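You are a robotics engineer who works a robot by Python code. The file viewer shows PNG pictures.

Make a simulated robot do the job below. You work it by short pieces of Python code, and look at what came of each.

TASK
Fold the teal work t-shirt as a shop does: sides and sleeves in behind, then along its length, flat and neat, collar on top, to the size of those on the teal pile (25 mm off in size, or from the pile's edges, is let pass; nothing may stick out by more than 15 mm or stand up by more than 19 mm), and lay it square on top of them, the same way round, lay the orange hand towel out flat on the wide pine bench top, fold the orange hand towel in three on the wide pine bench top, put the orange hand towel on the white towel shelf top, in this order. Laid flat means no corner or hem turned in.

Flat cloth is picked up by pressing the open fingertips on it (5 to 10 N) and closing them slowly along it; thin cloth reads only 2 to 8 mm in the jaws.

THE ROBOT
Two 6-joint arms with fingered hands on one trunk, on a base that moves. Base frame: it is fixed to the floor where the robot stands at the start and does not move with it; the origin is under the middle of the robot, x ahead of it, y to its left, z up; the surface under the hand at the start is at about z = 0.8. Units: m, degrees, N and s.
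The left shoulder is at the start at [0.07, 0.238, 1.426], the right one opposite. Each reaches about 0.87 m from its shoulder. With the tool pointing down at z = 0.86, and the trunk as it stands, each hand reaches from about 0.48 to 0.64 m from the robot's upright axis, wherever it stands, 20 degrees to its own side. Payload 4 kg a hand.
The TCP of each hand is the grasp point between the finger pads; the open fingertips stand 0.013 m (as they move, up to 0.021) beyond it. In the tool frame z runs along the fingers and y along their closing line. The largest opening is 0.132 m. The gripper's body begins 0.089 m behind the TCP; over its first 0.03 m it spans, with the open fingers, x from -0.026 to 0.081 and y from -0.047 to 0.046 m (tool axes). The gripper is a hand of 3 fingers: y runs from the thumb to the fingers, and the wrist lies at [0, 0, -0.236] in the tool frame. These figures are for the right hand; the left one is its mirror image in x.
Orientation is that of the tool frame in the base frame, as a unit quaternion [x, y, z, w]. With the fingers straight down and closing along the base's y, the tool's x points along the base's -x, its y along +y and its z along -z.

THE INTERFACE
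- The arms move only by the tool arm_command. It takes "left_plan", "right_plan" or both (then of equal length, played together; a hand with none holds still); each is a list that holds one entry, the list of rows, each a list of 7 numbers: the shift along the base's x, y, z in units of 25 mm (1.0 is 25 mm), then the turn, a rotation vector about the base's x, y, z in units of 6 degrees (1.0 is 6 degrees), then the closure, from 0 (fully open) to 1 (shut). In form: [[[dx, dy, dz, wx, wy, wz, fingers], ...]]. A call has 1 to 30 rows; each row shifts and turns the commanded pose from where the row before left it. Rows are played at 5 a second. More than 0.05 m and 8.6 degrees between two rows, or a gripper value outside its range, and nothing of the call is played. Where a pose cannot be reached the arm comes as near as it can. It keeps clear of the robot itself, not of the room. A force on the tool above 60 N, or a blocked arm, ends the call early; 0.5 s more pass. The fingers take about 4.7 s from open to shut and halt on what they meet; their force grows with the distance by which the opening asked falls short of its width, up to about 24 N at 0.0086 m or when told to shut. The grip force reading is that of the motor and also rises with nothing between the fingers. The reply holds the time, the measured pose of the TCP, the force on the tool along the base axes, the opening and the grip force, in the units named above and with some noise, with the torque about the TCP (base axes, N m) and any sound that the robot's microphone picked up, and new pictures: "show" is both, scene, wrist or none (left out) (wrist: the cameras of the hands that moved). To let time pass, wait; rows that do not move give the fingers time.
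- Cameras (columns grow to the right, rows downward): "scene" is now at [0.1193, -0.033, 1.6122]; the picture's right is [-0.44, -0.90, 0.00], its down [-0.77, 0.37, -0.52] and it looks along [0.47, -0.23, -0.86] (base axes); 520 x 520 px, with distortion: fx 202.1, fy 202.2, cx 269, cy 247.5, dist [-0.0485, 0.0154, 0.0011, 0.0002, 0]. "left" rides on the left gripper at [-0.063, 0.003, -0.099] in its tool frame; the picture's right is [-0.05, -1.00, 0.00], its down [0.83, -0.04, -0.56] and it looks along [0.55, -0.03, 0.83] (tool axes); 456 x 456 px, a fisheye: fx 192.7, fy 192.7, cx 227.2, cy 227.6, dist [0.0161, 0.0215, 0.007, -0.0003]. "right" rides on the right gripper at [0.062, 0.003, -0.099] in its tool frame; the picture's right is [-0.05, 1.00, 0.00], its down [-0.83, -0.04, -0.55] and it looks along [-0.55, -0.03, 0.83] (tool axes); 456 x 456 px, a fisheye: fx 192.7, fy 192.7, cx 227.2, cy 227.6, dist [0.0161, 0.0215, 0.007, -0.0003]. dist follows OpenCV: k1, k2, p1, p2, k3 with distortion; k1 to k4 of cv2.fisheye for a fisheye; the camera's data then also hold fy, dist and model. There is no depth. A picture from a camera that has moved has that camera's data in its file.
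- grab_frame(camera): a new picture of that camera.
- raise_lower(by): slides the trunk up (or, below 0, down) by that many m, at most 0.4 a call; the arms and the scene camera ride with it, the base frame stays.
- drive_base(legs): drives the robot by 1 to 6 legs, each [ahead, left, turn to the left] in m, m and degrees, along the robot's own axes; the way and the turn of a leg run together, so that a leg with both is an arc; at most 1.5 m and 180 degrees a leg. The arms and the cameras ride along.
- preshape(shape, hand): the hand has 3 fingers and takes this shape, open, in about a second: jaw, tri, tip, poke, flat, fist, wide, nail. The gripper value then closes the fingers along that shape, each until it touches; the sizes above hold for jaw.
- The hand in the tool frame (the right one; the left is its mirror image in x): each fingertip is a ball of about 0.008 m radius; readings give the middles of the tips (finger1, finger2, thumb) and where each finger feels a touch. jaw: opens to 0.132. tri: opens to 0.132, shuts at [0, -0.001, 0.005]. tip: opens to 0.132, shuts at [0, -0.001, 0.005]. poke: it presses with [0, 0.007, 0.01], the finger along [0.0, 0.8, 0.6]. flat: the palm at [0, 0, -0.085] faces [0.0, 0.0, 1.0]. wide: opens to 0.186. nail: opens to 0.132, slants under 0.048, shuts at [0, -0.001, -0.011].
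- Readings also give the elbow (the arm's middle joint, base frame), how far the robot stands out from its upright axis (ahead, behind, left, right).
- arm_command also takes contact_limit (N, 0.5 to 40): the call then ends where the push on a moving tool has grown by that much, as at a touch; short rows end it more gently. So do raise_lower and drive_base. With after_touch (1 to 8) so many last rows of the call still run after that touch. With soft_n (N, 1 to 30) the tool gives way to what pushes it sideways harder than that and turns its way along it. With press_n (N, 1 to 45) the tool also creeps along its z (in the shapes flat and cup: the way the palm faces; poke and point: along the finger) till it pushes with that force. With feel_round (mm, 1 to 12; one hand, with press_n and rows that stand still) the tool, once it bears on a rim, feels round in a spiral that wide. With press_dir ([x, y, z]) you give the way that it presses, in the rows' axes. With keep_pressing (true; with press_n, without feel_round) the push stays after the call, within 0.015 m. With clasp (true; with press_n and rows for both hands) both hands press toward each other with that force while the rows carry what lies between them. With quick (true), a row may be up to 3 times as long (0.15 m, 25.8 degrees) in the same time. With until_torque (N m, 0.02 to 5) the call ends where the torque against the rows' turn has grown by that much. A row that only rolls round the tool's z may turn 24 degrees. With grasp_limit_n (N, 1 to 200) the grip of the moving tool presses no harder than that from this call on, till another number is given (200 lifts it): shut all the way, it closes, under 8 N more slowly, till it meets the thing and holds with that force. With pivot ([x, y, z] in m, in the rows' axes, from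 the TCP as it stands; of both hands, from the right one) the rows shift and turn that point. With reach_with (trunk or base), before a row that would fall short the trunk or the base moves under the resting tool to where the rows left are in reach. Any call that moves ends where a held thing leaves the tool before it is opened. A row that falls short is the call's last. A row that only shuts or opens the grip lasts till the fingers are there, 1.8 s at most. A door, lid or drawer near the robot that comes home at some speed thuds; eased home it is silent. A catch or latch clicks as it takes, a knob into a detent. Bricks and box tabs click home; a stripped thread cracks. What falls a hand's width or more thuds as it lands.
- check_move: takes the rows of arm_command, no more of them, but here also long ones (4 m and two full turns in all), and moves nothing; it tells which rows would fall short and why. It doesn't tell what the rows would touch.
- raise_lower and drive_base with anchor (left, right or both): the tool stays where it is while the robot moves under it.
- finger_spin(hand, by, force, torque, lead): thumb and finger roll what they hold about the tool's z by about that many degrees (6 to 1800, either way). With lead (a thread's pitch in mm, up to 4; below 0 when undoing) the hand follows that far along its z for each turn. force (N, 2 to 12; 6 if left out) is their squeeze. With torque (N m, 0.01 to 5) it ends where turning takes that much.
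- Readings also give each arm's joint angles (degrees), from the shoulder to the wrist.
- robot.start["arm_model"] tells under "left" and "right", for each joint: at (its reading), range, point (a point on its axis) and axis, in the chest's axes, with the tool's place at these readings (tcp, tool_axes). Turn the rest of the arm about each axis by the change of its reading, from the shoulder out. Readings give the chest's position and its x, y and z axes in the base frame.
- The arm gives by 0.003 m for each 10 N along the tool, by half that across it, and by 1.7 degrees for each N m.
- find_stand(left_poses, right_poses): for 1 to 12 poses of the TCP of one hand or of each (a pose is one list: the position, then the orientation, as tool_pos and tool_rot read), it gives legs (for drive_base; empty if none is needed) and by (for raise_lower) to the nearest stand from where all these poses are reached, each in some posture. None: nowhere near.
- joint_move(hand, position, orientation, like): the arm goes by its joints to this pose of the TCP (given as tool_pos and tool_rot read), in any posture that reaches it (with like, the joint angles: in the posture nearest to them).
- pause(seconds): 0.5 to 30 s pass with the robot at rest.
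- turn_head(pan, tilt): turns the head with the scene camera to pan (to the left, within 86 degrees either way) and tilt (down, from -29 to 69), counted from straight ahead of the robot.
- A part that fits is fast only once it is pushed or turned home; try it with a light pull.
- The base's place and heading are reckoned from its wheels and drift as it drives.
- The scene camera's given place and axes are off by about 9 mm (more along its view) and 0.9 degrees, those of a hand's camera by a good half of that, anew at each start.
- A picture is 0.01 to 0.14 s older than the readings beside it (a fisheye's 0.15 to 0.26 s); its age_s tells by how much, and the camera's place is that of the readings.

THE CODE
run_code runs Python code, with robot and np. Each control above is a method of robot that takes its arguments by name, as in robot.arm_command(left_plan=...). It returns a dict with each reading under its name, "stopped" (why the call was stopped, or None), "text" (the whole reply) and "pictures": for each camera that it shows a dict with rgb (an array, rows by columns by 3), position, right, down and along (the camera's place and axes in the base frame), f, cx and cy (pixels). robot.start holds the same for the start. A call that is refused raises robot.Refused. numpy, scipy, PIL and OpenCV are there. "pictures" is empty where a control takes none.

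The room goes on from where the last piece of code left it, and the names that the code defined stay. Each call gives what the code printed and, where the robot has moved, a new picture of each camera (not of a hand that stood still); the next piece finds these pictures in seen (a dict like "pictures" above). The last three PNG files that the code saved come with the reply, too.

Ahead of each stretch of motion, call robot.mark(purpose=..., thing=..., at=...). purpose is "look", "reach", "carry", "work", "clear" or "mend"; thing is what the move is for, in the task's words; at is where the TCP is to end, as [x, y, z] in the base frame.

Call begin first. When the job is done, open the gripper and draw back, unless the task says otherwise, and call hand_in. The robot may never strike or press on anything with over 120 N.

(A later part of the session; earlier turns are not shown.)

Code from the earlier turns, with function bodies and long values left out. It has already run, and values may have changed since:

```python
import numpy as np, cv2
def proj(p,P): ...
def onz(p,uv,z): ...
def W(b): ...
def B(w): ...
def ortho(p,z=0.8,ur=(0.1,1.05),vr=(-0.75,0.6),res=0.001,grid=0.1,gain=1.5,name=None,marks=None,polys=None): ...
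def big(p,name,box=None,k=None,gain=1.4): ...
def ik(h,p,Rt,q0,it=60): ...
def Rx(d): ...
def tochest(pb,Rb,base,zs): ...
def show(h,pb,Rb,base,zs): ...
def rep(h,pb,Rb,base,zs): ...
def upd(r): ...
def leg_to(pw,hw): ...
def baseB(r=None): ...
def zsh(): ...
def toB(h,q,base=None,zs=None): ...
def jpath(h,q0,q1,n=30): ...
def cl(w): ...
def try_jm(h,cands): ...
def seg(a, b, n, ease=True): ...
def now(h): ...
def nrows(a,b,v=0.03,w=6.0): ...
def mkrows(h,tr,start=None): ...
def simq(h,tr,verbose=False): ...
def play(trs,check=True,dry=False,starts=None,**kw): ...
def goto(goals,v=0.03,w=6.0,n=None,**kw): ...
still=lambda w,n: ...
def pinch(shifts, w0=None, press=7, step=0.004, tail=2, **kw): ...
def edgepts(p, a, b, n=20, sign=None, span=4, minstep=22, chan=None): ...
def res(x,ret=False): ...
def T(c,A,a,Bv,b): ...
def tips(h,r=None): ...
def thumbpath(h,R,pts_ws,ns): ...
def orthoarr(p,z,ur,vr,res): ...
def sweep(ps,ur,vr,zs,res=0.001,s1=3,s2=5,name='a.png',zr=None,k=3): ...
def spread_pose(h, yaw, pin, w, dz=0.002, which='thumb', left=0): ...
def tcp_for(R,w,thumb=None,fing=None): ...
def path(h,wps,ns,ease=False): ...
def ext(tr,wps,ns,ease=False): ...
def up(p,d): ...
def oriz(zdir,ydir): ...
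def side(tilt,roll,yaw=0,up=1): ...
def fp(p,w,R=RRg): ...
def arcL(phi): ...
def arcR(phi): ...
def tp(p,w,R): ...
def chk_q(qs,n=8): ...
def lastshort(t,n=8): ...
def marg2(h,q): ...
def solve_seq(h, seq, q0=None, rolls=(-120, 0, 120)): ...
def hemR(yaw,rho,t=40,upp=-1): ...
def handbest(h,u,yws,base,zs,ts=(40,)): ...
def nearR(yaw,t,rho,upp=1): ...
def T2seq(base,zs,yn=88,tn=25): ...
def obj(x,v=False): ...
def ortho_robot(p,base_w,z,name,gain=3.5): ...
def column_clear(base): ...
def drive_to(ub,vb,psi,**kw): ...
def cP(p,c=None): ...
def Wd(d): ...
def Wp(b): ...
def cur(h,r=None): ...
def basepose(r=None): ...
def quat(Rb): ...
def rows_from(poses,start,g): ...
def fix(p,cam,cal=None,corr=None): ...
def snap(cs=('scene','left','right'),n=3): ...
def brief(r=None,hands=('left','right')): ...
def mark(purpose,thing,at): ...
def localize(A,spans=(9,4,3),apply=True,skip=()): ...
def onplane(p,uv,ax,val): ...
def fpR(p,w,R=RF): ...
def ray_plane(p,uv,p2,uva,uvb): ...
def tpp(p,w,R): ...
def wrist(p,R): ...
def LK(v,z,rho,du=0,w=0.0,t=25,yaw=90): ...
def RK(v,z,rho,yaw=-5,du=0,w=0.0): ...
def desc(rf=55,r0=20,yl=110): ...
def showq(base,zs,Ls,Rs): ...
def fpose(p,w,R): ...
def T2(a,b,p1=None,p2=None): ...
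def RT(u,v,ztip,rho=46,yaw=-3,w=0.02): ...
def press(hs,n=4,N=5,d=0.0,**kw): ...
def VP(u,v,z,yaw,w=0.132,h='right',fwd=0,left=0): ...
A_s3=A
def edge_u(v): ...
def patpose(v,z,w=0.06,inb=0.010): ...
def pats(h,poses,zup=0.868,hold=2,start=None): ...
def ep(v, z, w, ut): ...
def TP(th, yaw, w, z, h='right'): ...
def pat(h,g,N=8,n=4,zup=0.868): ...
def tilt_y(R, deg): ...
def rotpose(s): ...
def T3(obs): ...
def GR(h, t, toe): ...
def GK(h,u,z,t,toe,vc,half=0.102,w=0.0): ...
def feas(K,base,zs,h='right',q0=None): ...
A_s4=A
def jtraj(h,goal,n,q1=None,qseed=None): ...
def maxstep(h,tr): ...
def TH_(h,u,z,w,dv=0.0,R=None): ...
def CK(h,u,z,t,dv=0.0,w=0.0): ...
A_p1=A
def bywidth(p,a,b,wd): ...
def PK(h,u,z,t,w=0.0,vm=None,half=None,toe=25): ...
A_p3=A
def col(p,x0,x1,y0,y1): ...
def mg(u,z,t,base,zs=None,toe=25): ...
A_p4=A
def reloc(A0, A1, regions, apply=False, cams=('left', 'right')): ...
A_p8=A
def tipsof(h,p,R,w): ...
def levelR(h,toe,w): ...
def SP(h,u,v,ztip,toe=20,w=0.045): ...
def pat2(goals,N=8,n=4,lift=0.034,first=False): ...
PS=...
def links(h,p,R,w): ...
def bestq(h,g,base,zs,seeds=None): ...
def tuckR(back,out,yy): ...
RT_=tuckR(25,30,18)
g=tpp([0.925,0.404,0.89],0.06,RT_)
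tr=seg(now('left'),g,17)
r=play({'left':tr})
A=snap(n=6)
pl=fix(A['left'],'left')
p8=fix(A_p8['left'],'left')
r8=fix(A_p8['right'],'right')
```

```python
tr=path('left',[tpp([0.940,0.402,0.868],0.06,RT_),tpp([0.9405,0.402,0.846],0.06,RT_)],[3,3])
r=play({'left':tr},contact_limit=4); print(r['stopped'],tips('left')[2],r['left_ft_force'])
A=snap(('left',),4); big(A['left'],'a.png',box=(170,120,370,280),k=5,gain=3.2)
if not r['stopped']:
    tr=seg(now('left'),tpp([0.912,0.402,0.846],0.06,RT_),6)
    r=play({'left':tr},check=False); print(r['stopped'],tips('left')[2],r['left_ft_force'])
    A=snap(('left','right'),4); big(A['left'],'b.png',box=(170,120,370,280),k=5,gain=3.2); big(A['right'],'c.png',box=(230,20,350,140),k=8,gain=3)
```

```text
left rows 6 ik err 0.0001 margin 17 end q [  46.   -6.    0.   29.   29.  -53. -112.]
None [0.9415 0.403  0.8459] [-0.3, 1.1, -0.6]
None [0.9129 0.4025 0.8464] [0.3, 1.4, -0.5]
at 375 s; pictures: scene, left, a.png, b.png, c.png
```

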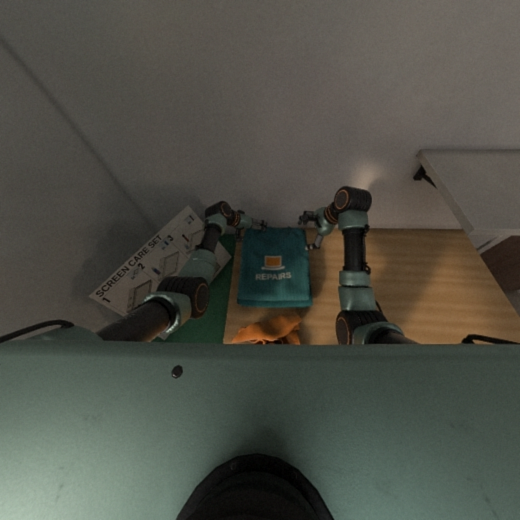

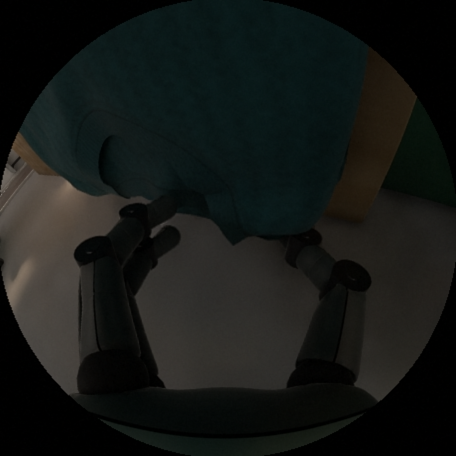

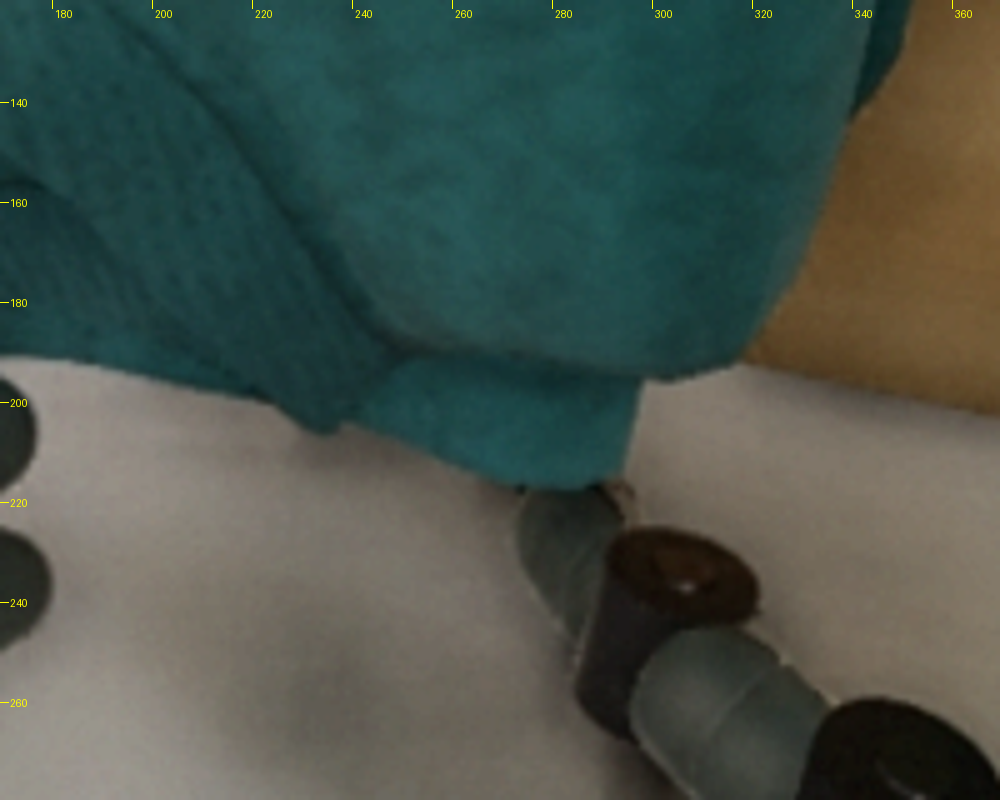

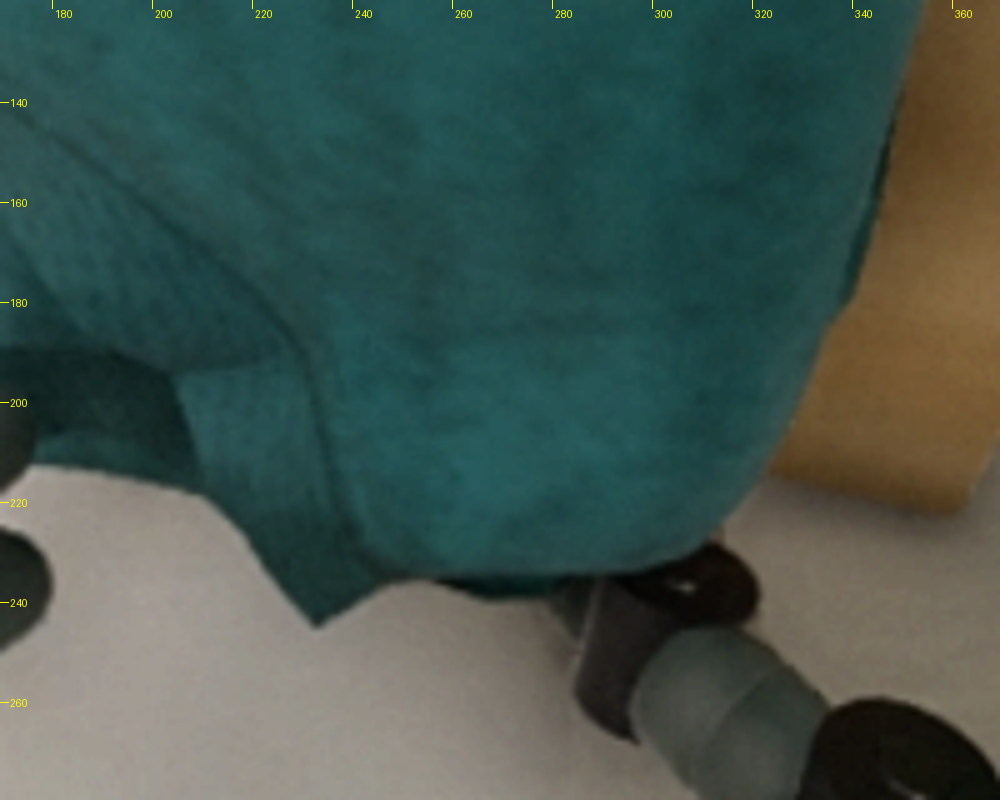

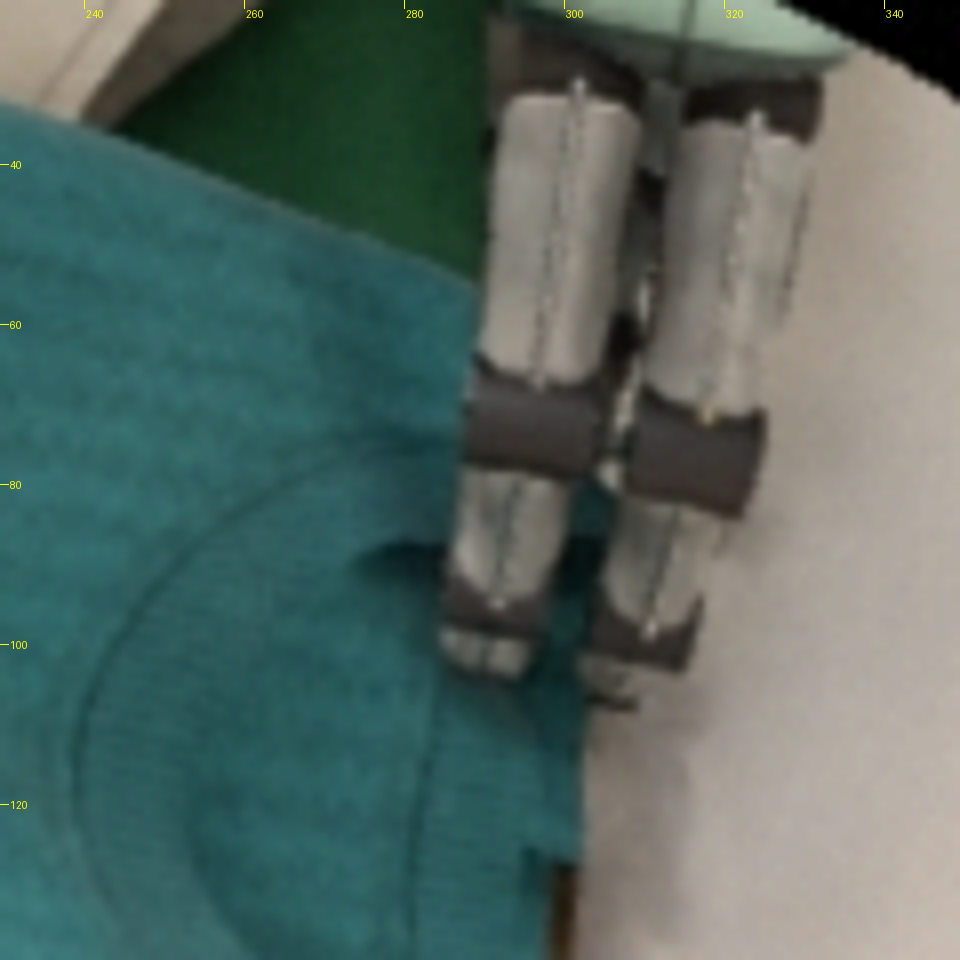

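```python
tr=path('left',[tpp([0.928,0.410,0.848],0.06,RT_),tpp([0.932,0.412,0.87],0.06,RT_),tpp([0.915,0.405,0.895],0.06,RT_)],[3,2,2])
r=play({'left':tr},check=False)
A=snap(n=6); A_t1=A; big(A['left'],'b.png',box=(80,40,400,260),k=3.4,gain=3.2); ortho(fix(A['left'],'left'),0.852,(0.82,0.97),(0.26,0.48),0.0002,0.01,3.6,'c.png'); big(A['right'],'a.png',box=(230,20,350,140),k=8,gain=3);
```

```text
at 377 s; pictures: scene, left, b.png, c.png, a.png
```

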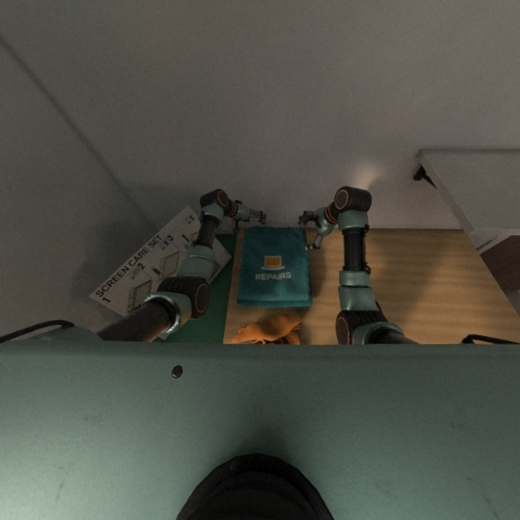

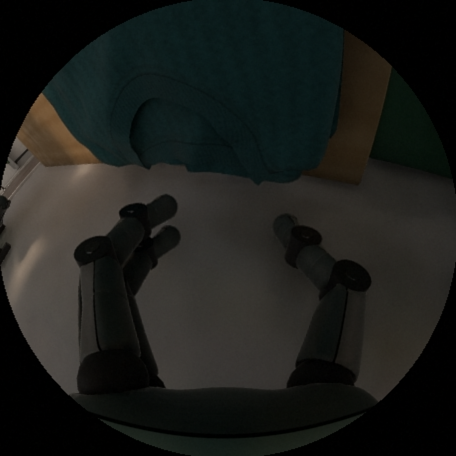

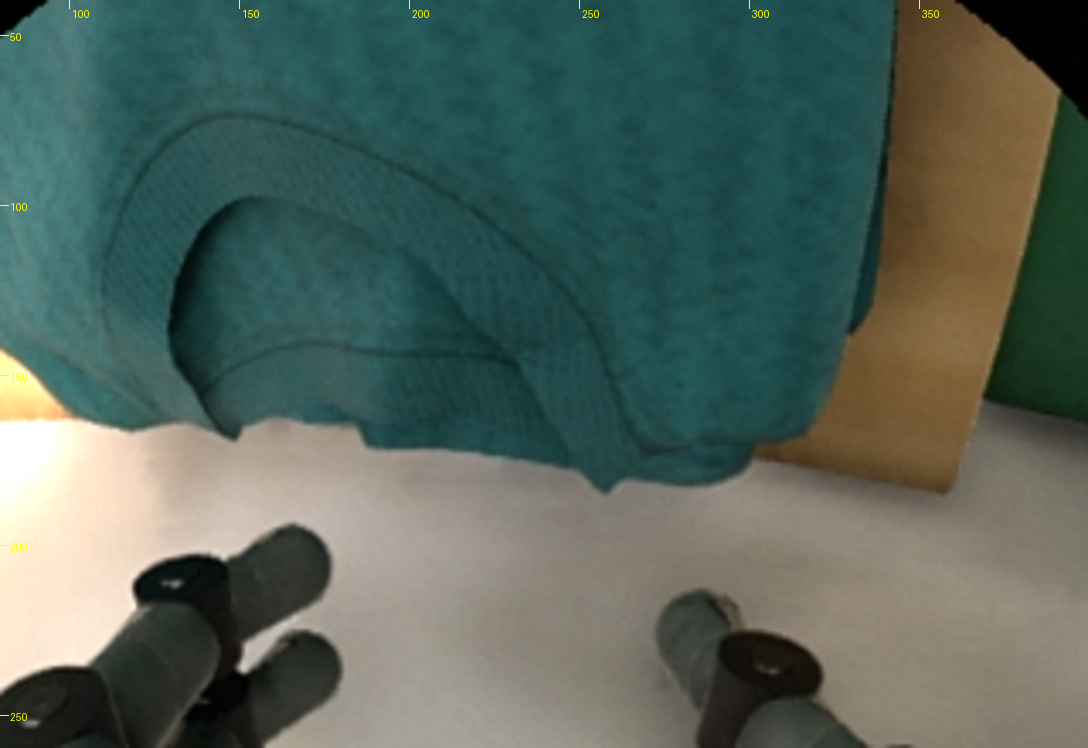

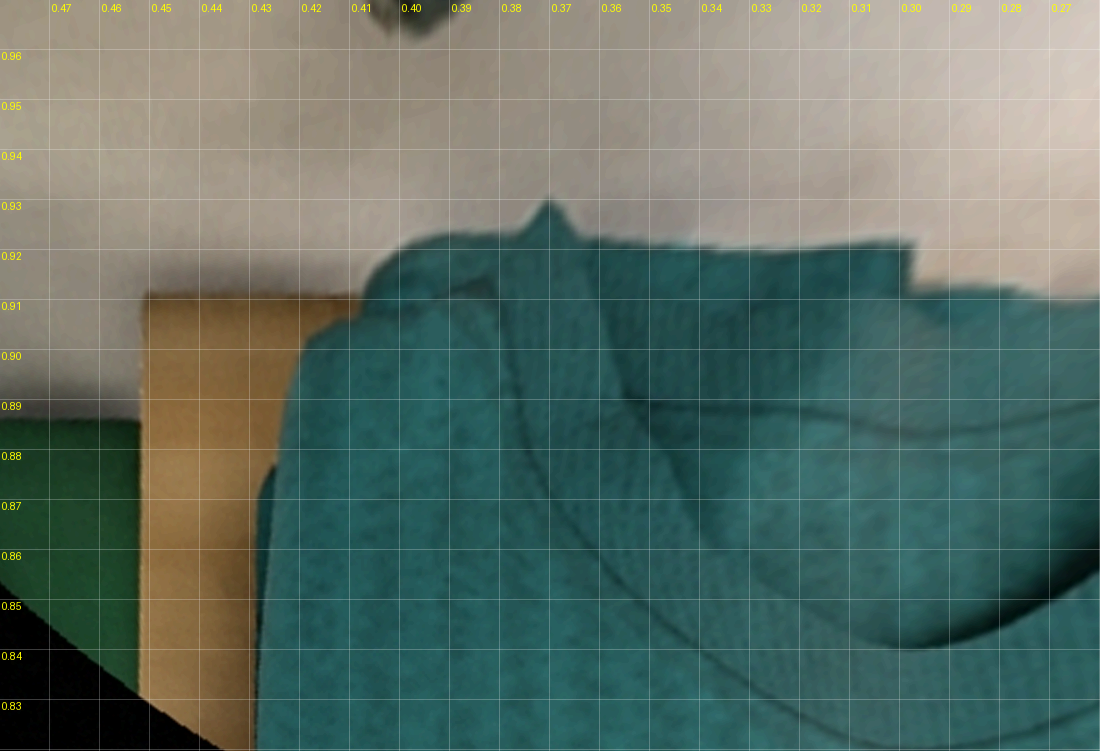

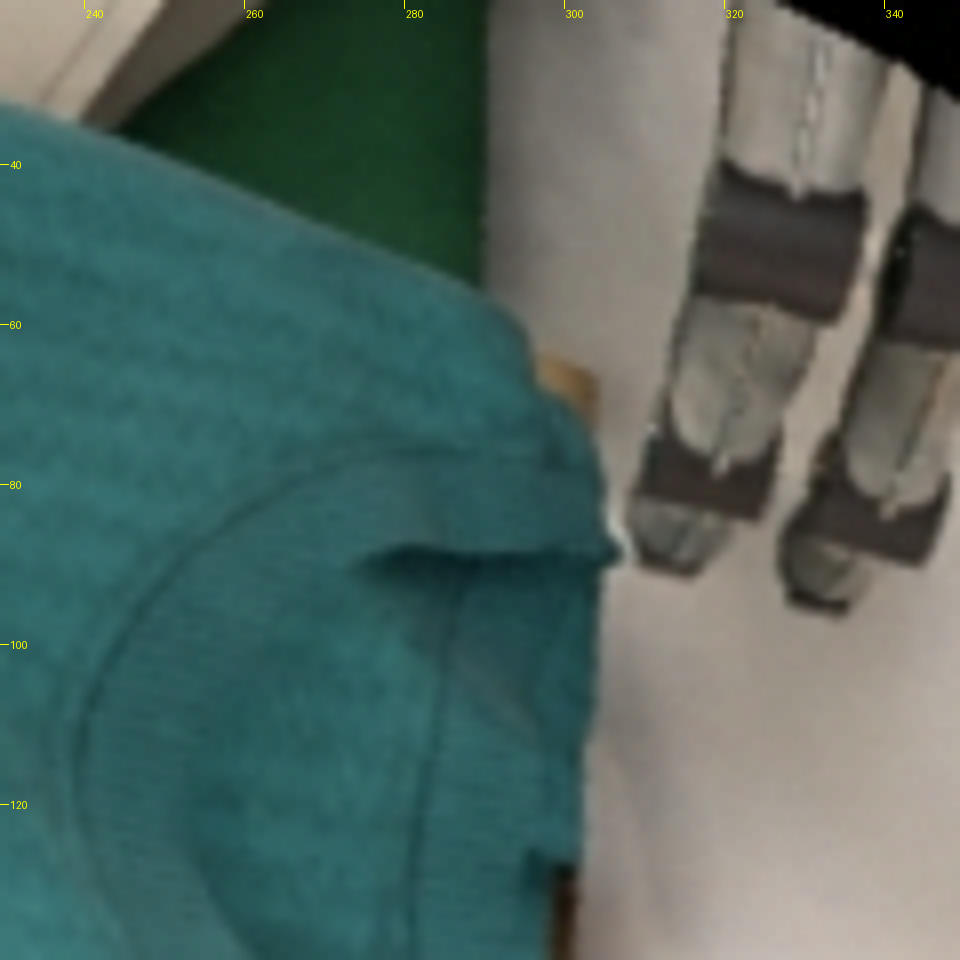

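```python
import inspect
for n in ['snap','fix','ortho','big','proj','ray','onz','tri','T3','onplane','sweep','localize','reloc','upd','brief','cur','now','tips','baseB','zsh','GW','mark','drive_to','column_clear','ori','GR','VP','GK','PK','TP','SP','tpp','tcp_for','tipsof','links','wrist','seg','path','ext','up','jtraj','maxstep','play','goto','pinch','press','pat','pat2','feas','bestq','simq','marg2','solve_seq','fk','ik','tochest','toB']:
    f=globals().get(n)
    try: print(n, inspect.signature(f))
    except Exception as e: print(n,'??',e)
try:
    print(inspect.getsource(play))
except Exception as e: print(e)
A_t0=snap(['scene','left','right'])
```

```text
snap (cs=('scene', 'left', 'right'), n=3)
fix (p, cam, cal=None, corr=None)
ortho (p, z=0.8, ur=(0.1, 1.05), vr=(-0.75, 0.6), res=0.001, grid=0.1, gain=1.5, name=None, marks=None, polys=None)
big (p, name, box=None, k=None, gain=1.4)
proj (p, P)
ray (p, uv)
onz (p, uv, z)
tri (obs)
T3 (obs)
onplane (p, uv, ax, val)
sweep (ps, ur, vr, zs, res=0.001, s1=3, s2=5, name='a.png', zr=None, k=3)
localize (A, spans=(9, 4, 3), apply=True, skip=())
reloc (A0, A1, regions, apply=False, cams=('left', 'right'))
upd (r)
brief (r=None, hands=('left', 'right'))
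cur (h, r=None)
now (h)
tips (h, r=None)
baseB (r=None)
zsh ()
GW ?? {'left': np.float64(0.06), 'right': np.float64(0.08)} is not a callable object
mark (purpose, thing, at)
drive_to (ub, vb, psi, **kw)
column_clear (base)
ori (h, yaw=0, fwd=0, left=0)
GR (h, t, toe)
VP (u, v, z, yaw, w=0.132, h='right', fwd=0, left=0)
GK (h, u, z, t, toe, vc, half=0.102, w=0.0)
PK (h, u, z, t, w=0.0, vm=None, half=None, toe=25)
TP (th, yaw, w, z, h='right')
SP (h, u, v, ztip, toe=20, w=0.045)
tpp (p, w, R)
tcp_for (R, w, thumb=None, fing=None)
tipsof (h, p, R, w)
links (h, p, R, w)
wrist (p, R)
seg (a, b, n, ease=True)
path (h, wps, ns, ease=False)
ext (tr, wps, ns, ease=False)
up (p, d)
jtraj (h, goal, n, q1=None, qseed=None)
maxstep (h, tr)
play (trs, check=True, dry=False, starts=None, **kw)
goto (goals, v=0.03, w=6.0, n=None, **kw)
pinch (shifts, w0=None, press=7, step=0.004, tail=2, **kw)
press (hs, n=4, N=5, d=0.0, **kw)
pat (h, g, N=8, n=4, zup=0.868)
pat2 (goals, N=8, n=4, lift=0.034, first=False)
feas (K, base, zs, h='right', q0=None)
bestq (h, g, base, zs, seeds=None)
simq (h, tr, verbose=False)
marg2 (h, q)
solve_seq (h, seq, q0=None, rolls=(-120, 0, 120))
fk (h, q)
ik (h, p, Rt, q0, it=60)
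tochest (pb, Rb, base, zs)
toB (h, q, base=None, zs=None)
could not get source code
at 377 s; pictures: none, as the robot has not moved
```

```python
big(A_t0['scene'],'a.png',k=2)
big(A_s3['right'],'b.png',k=2)
big(A_p4['right'] if 'right' in A_p4 else A_p4['left'],'c.png',k=2)
print(A_p1.keys(),A_p3.keys(),A_p4.keys(),A_s4.keys(),A_s3.keys())
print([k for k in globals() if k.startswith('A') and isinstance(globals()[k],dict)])
print(robot.start.keys())
```

```text
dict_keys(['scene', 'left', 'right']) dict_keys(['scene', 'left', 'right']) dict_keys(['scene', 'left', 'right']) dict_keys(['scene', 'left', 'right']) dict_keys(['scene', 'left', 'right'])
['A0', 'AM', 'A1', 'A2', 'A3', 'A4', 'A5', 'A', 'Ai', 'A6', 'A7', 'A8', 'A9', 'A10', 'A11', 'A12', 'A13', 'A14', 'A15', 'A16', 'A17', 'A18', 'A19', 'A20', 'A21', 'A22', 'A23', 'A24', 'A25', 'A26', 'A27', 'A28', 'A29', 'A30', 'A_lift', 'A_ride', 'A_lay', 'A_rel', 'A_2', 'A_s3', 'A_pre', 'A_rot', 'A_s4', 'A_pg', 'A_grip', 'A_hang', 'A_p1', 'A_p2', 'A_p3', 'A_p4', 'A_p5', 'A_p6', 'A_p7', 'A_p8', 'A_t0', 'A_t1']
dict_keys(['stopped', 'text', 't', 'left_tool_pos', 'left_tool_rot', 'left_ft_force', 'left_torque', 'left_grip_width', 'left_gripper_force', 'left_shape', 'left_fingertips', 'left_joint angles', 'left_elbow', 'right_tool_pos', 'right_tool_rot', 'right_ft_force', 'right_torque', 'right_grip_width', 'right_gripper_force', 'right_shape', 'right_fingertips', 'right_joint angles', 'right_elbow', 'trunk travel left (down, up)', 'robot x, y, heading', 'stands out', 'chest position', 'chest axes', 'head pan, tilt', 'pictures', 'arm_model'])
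at 377 s; pictures: a.png, b.png, c.png
```

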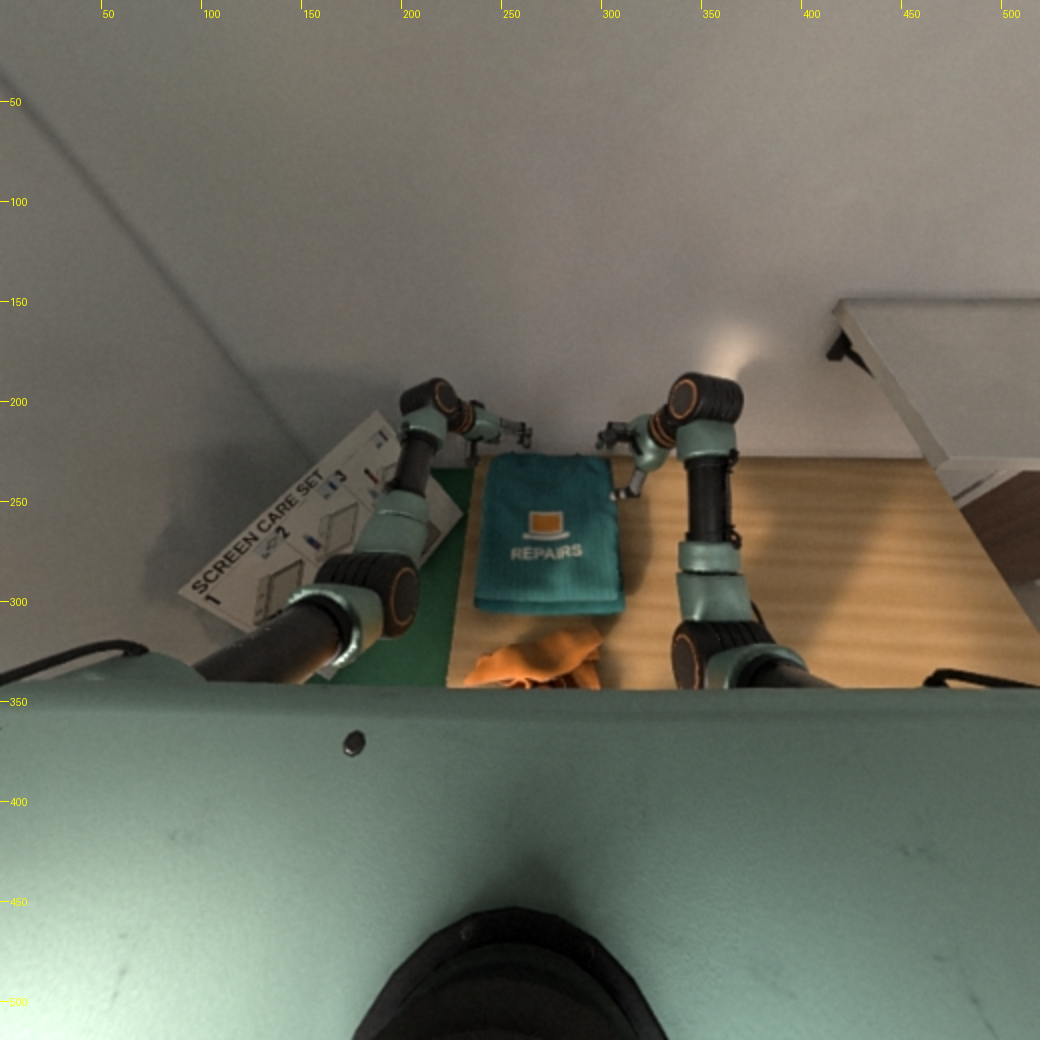

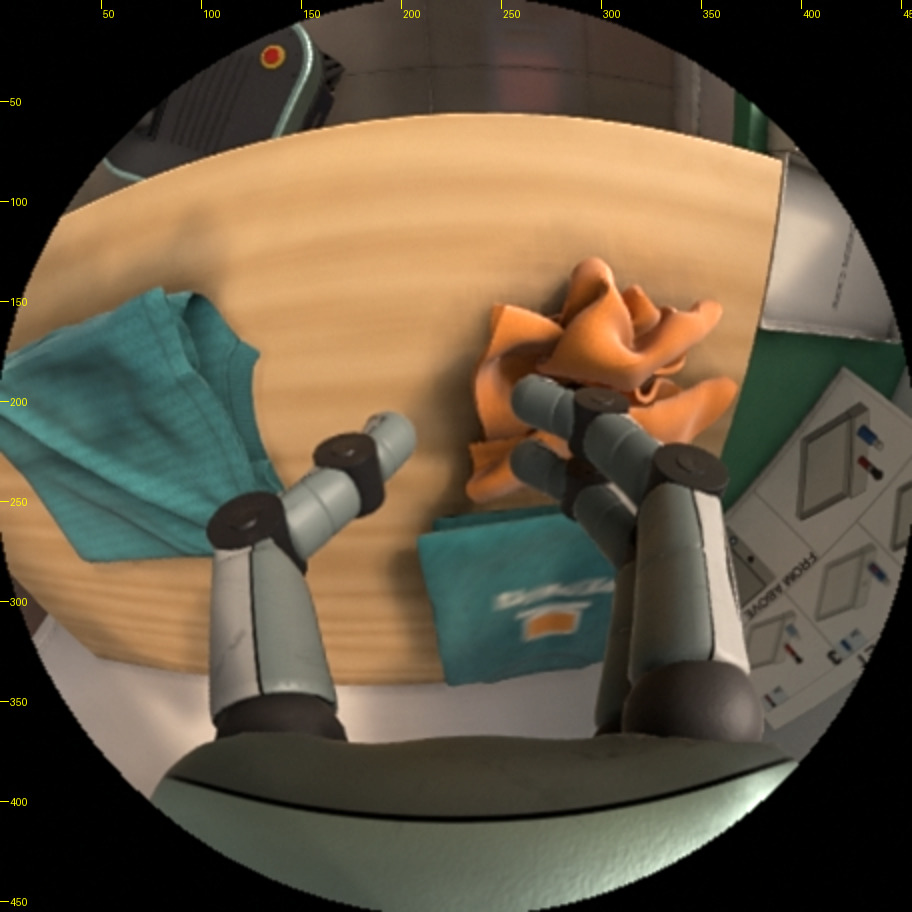

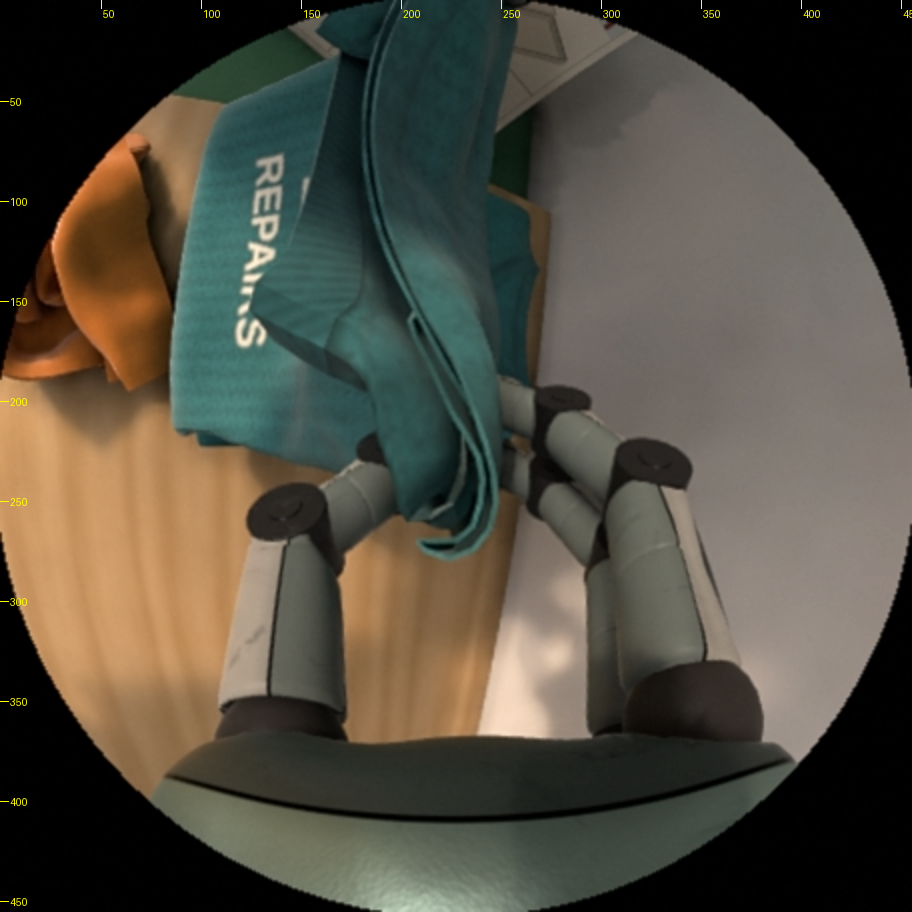

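```python
from PIL import Image, ImageDraw
import cv2
def towel_mask(rgb):
    hsv=cv2.cvtColor(rgb.astype(np.uint8),cv2.COLOR_RGB2HSV)
    return (hsv[...,0]<=13)&(hsv[...,0]>=3)&(hsv[...,1]>150)&(hsv[...,2]>50)
res_=[]
for k in [k for k in globals() if k.startswith('A') and isinstance(globals()[k],dict)]:
    A_=globals()[k]
    for c in ('scene','left','right'):
        if c in A_ and isinstance(A_[c],dict) and 'rgb' in A_[c]:
            m=towel_mask(np.asarray(A_[c]['rgb']))
            res_.append((int(m.sum()),k,c))
res_.sort(reverse=True); print(res_[:25])
tiles=[]
for n_,k,c in res_[:9]:
    p=globals()[k][c]; rgb=np.asarray(p['rgb']).astype(np.uint8)
    uv=np.array(proj(p,np.array([0.46,0.32,0.83]))).ravel()
    x0=int(np.clip(uv[0]-100,0,rgb.shape[1]-200)); y0=int(np.clip(uv[1]-100,0,rgb.shape[0]-200))
    t=cv2.resize(np.clip(rgb[y0:y0+200,x0:x0+200]*1.3,0,255).astype(np.uint8),None,fx=2.2,fy=2.2,interpolation=cv2.INTER_CUBIC)
    cv2.putText(t,f'{k} {c} {x0},{y0}',(5,15),0,0.5,(255,255,0),1)
    tiles.append(t)
Image.fromarray(np.vstack([np.hstack(tiles[i*3:i*3+3]) for i in range(3)])).save('a.png')
```

```text
[(6199, 'A_s3', 'right'), (4156, 'A_p3', 'left'), (4080, 'A_p3', 'right'), (3849, 'A_p2', 'right'), (3847, 'A_p2', 'left'), (3743, 'A_s3', 'left'), (3583, 'A_rot', 'left'), (3580, 'A_pre', 'left'), (3553, 'A_p1', 'left'), (3463, 'A_p1', 'right'), (3458, 'A2', 'left'), (3177, 'A_p4', 'left'), (2956, 'A_p4', 'right'), (2664, 'A0', 'left'), (2332, 'Ai', 'left'), (2332, 'A3', 'left'), (2145, 'A1', 'left'), (1880, 'A4', 'left'), (1818, 'A_p5', 'scene'), (1609, 'A_grip', 'left'), (1584, 'A_pg', 'left'), (1551, 'A_hang', 'left'), (1537, 'A5', 'left'), (1483, 'A_pre', 'right'), (1474, 'A0', 'scene')]
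at 377 s; pictures: a.png
```

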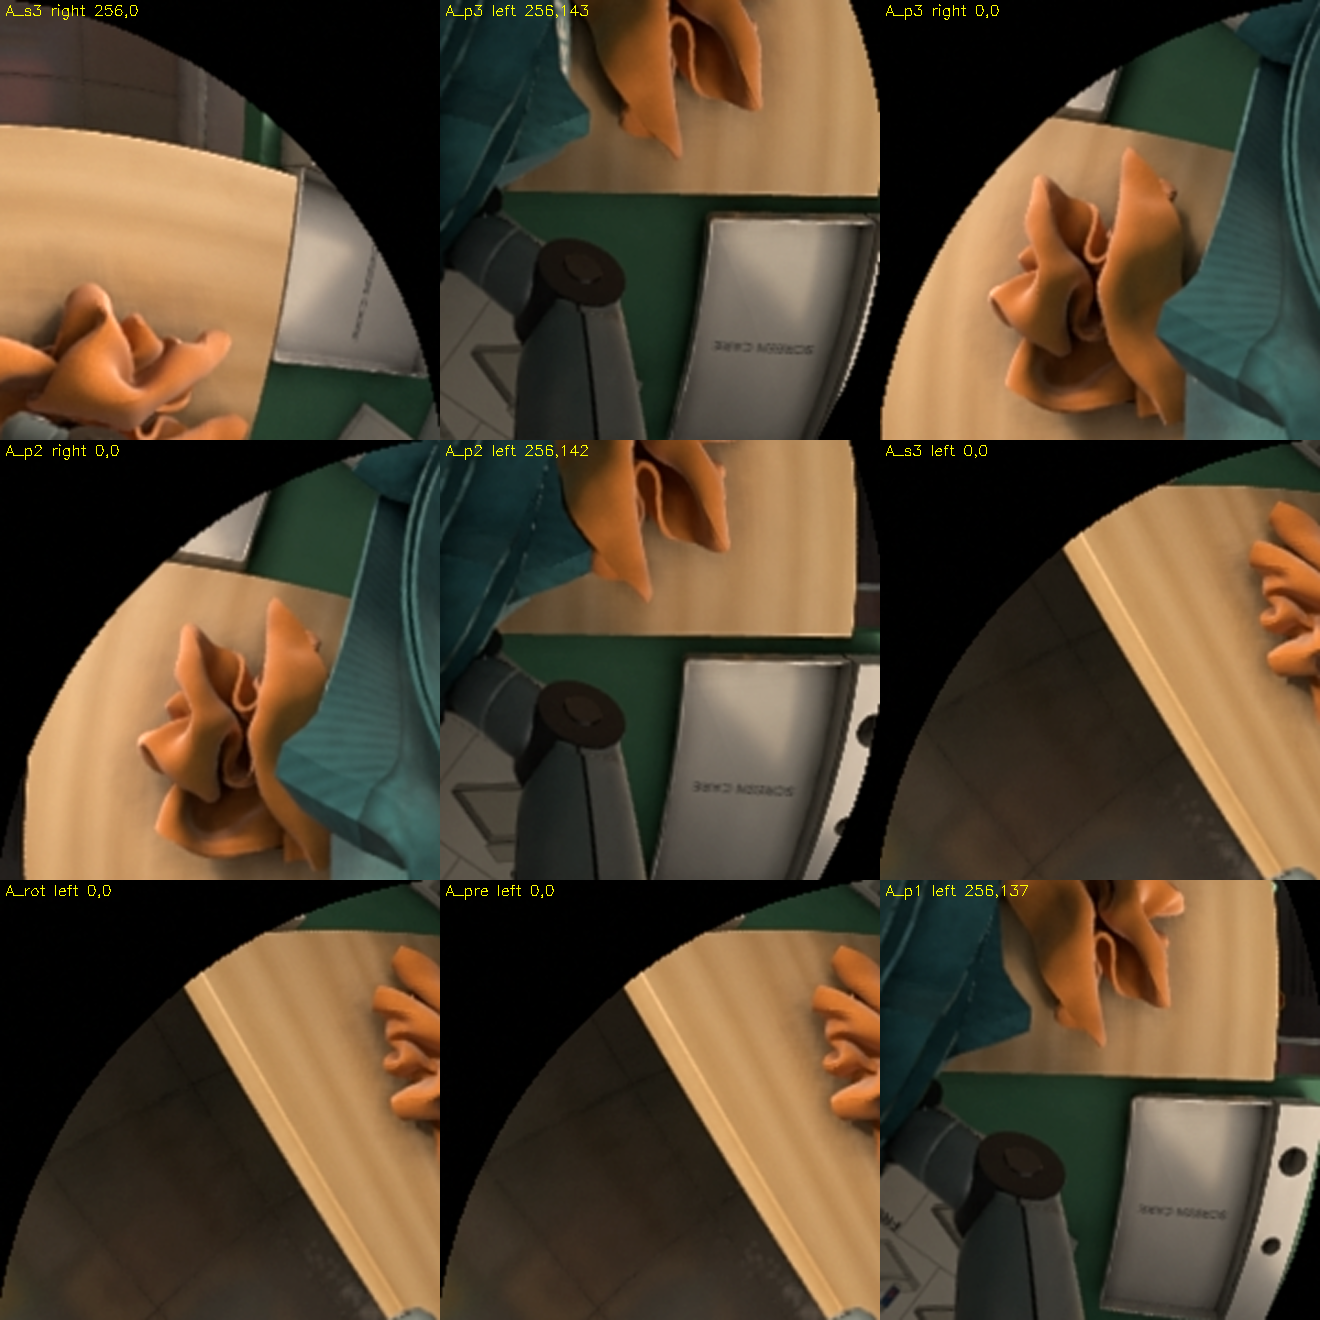

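```python
p=A_s3['right']; print(p.keys())
print(proj(p,np.array([0.46,0.32,0.83])),proj(p,W(np.array([0.46,0.32,0.83]))))
print(onz(p,(300,190),0.83))
import dis
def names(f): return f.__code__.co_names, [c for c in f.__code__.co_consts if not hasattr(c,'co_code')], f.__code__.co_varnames
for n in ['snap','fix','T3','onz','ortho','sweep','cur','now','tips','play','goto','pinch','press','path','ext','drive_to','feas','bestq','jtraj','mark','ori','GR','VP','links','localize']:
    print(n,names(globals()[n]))
```

```text
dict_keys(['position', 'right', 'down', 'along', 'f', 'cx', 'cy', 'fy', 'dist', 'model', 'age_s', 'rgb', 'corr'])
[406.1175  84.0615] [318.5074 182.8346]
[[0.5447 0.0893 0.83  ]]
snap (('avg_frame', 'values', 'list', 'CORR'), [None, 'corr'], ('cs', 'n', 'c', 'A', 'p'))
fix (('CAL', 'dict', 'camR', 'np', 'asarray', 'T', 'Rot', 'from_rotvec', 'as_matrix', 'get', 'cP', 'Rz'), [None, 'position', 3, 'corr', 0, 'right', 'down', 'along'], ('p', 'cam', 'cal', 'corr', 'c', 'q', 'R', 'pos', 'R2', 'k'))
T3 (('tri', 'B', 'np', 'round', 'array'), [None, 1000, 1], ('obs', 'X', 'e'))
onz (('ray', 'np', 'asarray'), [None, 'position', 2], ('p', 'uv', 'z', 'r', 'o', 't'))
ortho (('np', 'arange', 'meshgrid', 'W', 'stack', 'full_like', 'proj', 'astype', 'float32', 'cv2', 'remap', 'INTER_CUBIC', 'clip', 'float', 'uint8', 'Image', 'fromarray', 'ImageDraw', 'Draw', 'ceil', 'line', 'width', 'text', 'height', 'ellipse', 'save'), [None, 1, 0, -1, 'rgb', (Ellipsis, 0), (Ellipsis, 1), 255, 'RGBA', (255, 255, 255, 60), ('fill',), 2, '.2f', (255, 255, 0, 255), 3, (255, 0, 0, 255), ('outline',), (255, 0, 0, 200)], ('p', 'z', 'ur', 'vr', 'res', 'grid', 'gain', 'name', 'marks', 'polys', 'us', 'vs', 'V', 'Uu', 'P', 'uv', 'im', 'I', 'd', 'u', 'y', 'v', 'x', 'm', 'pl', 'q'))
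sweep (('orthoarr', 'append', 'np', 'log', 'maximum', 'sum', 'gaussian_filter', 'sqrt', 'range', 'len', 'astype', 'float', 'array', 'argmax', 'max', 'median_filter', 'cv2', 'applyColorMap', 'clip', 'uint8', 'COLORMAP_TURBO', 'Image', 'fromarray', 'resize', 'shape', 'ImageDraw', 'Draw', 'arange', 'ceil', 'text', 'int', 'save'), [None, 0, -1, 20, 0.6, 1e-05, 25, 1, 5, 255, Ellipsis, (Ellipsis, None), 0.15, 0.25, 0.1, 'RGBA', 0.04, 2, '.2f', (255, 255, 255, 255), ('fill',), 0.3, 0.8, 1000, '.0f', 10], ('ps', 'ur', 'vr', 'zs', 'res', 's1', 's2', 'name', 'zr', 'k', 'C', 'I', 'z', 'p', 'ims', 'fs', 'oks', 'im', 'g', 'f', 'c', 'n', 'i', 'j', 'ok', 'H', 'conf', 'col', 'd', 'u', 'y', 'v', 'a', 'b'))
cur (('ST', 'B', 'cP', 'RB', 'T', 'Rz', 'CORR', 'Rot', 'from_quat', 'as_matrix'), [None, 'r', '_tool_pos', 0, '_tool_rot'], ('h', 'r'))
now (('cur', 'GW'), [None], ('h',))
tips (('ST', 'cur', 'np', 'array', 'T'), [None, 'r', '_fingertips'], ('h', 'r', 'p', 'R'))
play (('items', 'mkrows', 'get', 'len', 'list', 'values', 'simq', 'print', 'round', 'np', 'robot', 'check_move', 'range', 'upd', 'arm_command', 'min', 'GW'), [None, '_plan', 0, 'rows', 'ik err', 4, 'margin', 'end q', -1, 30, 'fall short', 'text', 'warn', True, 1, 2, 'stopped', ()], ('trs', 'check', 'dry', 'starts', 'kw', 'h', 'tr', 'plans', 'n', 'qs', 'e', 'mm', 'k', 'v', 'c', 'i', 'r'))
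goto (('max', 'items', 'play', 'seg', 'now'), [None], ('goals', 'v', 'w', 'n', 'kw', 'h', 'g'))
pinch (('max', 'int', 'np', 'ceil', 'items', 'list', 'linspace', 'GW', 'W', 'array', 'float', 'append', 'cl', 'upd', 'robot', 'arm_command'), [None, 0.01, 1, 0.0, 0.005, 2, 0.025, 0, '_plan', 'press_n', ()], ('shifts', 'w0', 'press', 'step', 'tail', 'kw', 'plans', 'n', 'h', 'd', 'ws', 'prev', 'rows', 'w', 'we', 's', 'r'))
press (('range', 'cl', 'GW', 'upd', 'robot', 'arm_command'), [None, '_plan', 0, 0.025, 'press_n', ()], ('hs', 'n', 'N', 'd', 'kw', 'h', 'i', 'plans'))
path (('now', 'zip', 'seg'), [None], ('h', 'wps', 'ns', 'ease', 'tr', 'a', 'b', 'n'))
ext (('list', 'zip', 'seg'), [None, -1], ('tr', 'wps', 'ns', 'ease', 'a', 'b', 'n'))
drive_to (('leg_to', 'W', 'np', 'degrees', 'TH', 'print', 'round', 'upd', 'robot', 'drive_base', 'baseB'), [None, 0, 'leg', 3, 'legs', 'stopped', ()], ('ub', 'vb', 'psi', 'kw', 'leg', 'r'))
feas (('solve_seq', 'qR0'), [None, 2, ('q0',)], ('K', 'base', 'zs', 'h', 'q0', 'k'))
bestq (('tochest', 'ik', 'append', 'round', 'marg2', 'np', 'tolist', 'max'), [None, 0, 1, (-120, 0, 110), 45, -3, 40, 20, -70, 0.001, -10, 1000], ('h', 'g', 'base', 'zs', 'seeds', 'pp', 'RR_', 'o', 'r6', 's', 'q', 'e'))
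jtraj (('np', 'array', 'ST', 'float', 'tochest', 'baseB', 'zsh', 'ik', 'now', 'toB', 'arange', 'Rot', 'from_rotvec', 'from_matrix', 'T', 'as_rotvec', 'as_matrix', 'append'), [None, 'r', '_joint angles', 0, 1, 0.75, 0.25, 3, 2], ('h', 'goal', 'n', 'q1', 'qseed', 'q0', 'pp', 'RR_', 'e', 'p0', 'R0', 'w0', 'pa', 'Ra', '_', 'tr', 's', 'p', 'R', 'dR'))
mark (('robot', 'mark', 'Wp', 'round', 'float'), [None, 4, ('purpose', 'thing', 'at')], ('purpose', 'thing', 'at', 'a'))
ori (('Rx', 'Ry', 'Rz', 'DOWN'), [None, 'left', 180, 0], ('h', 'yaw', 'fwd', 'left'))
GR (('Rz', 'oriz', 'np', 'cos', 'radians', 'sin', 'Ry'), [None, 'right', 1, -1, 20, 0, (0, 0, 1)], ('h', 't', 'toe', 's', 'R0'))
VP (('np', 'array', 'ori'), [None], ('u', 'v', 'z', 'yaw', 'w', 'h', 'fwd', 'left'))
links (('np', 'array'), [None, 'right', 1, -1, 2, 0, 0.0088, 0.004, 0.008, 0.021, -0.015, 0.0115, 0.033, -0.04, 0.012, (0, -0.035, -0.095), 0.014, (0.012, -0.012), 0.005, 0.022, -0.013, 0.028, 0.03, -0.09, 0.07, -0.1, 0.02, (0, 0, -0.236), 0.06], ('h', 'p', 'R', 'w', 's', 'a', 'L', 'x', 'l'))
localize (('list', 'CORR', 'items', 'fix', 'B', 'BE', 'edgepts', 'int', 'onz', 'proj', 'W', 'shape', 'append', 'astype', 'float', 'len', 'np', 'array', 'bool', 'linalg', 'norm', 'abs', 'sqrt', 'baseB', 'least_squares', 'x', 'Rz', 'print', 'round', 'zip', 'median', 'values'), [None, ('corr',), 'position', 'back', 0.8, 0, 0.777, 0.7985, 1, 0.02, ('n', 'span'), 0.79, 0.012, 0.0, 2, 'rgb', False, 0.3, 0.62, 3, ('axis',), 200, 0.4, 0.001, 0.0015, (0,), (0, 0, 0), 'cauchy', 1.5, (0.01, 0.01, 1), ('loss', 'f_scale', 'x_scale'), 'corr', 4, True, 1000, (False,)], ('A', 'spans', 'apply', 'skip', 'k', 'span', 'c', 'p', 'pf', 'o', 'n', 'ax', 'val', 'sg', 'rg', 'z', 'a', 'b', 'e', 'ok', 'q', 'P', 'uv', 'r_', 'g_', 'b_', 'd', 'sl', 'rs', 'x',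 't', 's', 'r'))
at 377 s; pictures: none, as the robot has not moved
```

```python
def crop_at(p,cam,PB,half=90,k=3.0,gain=1.3,label=''):
    pf=fix(p,cam); rgb=np.asarray(p['rgb']).astype(np.uint8)
    uv=np.array(proj(pf,W(np.array(PB)))).ravel()
    x0=int(np.clip(uv[0]-half,0,rgb.shape[1]-2*half)); y0=int(np.clip(uv[1]-half,0,rgb.shape[0]-2*half))
    t=cv2.resize(np.clip(rgb[y0:y0+2*half,x0:x0+2*half]*gain,0,255).astype(np.uint8),None,fx=k,fy=k,interpolation=cv2.INTER_CUBIC)
    t=np.ascontiguousarray(t)
    for x in range((x0//20+1)*20,x0+2*half,20): cv2.putText(t,str(x),(int((x-x0+0.5)*k)-10,t.shape[0]-4),0,0.35,(255,255,0),1); cv2.line(t,(int((x-x0+0.5)*k),t.shape[0]-22),(int((x-x0+0.5)*k),t.shape[0]-16),(255,255,0),1)
    for y in range((y0//20+1)*20,y0+2*half,20): cv2.putText(t,str(y),(8,int((y-y0+0.5)*k)+4),0,0.35,(255,255,0),1); cv2.line(t,(0,int((y-y0+0.5)*k)),(6,int((y-y0+0.5)*k)),(255,255,0),1)
    cv2.putText(t,label,(40,15),0,0.5,(255,255,0),1)
    return t
L=[('A_s3','right'),('A_p3','left'),('A_p3','right'),('A_p1','left'),('A_p1','right'),('A2','left'),('A0','left'),('A_s3','left'),('A_p4','left')]
tiles=[crop_at(globals()[k][c],c,(0.46,0.32,0.83),half=80,k=3,label=k+c) for k,c in L]
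Image.fromarray(np.vstack([np.hstack(tiles[i*3:i*3+3]) for i in range(3)])).save('a.png')
for k,c in L: print(k,c,np.round(B(fix(globals()[k][c],c)['position']),3))
```

```text
A_s3 right [0.335 0.18  1.07 ]
A_p3 left [0.493 0.379 1.193]
A_p3 right [0.491 0.208 1.197]
A_p1 left [0.467 0.374 1.282]
A_p1 right [0.466 0.204 1.284]
A2 left [0.251 0.034 1.033]
A0 left [0.223 0.445 1.493]
A_s3 left [0.055 0.285 1.047]
A_p4 left [0.604 0.381 1.161]
at 377 s; pictures: a.png
```

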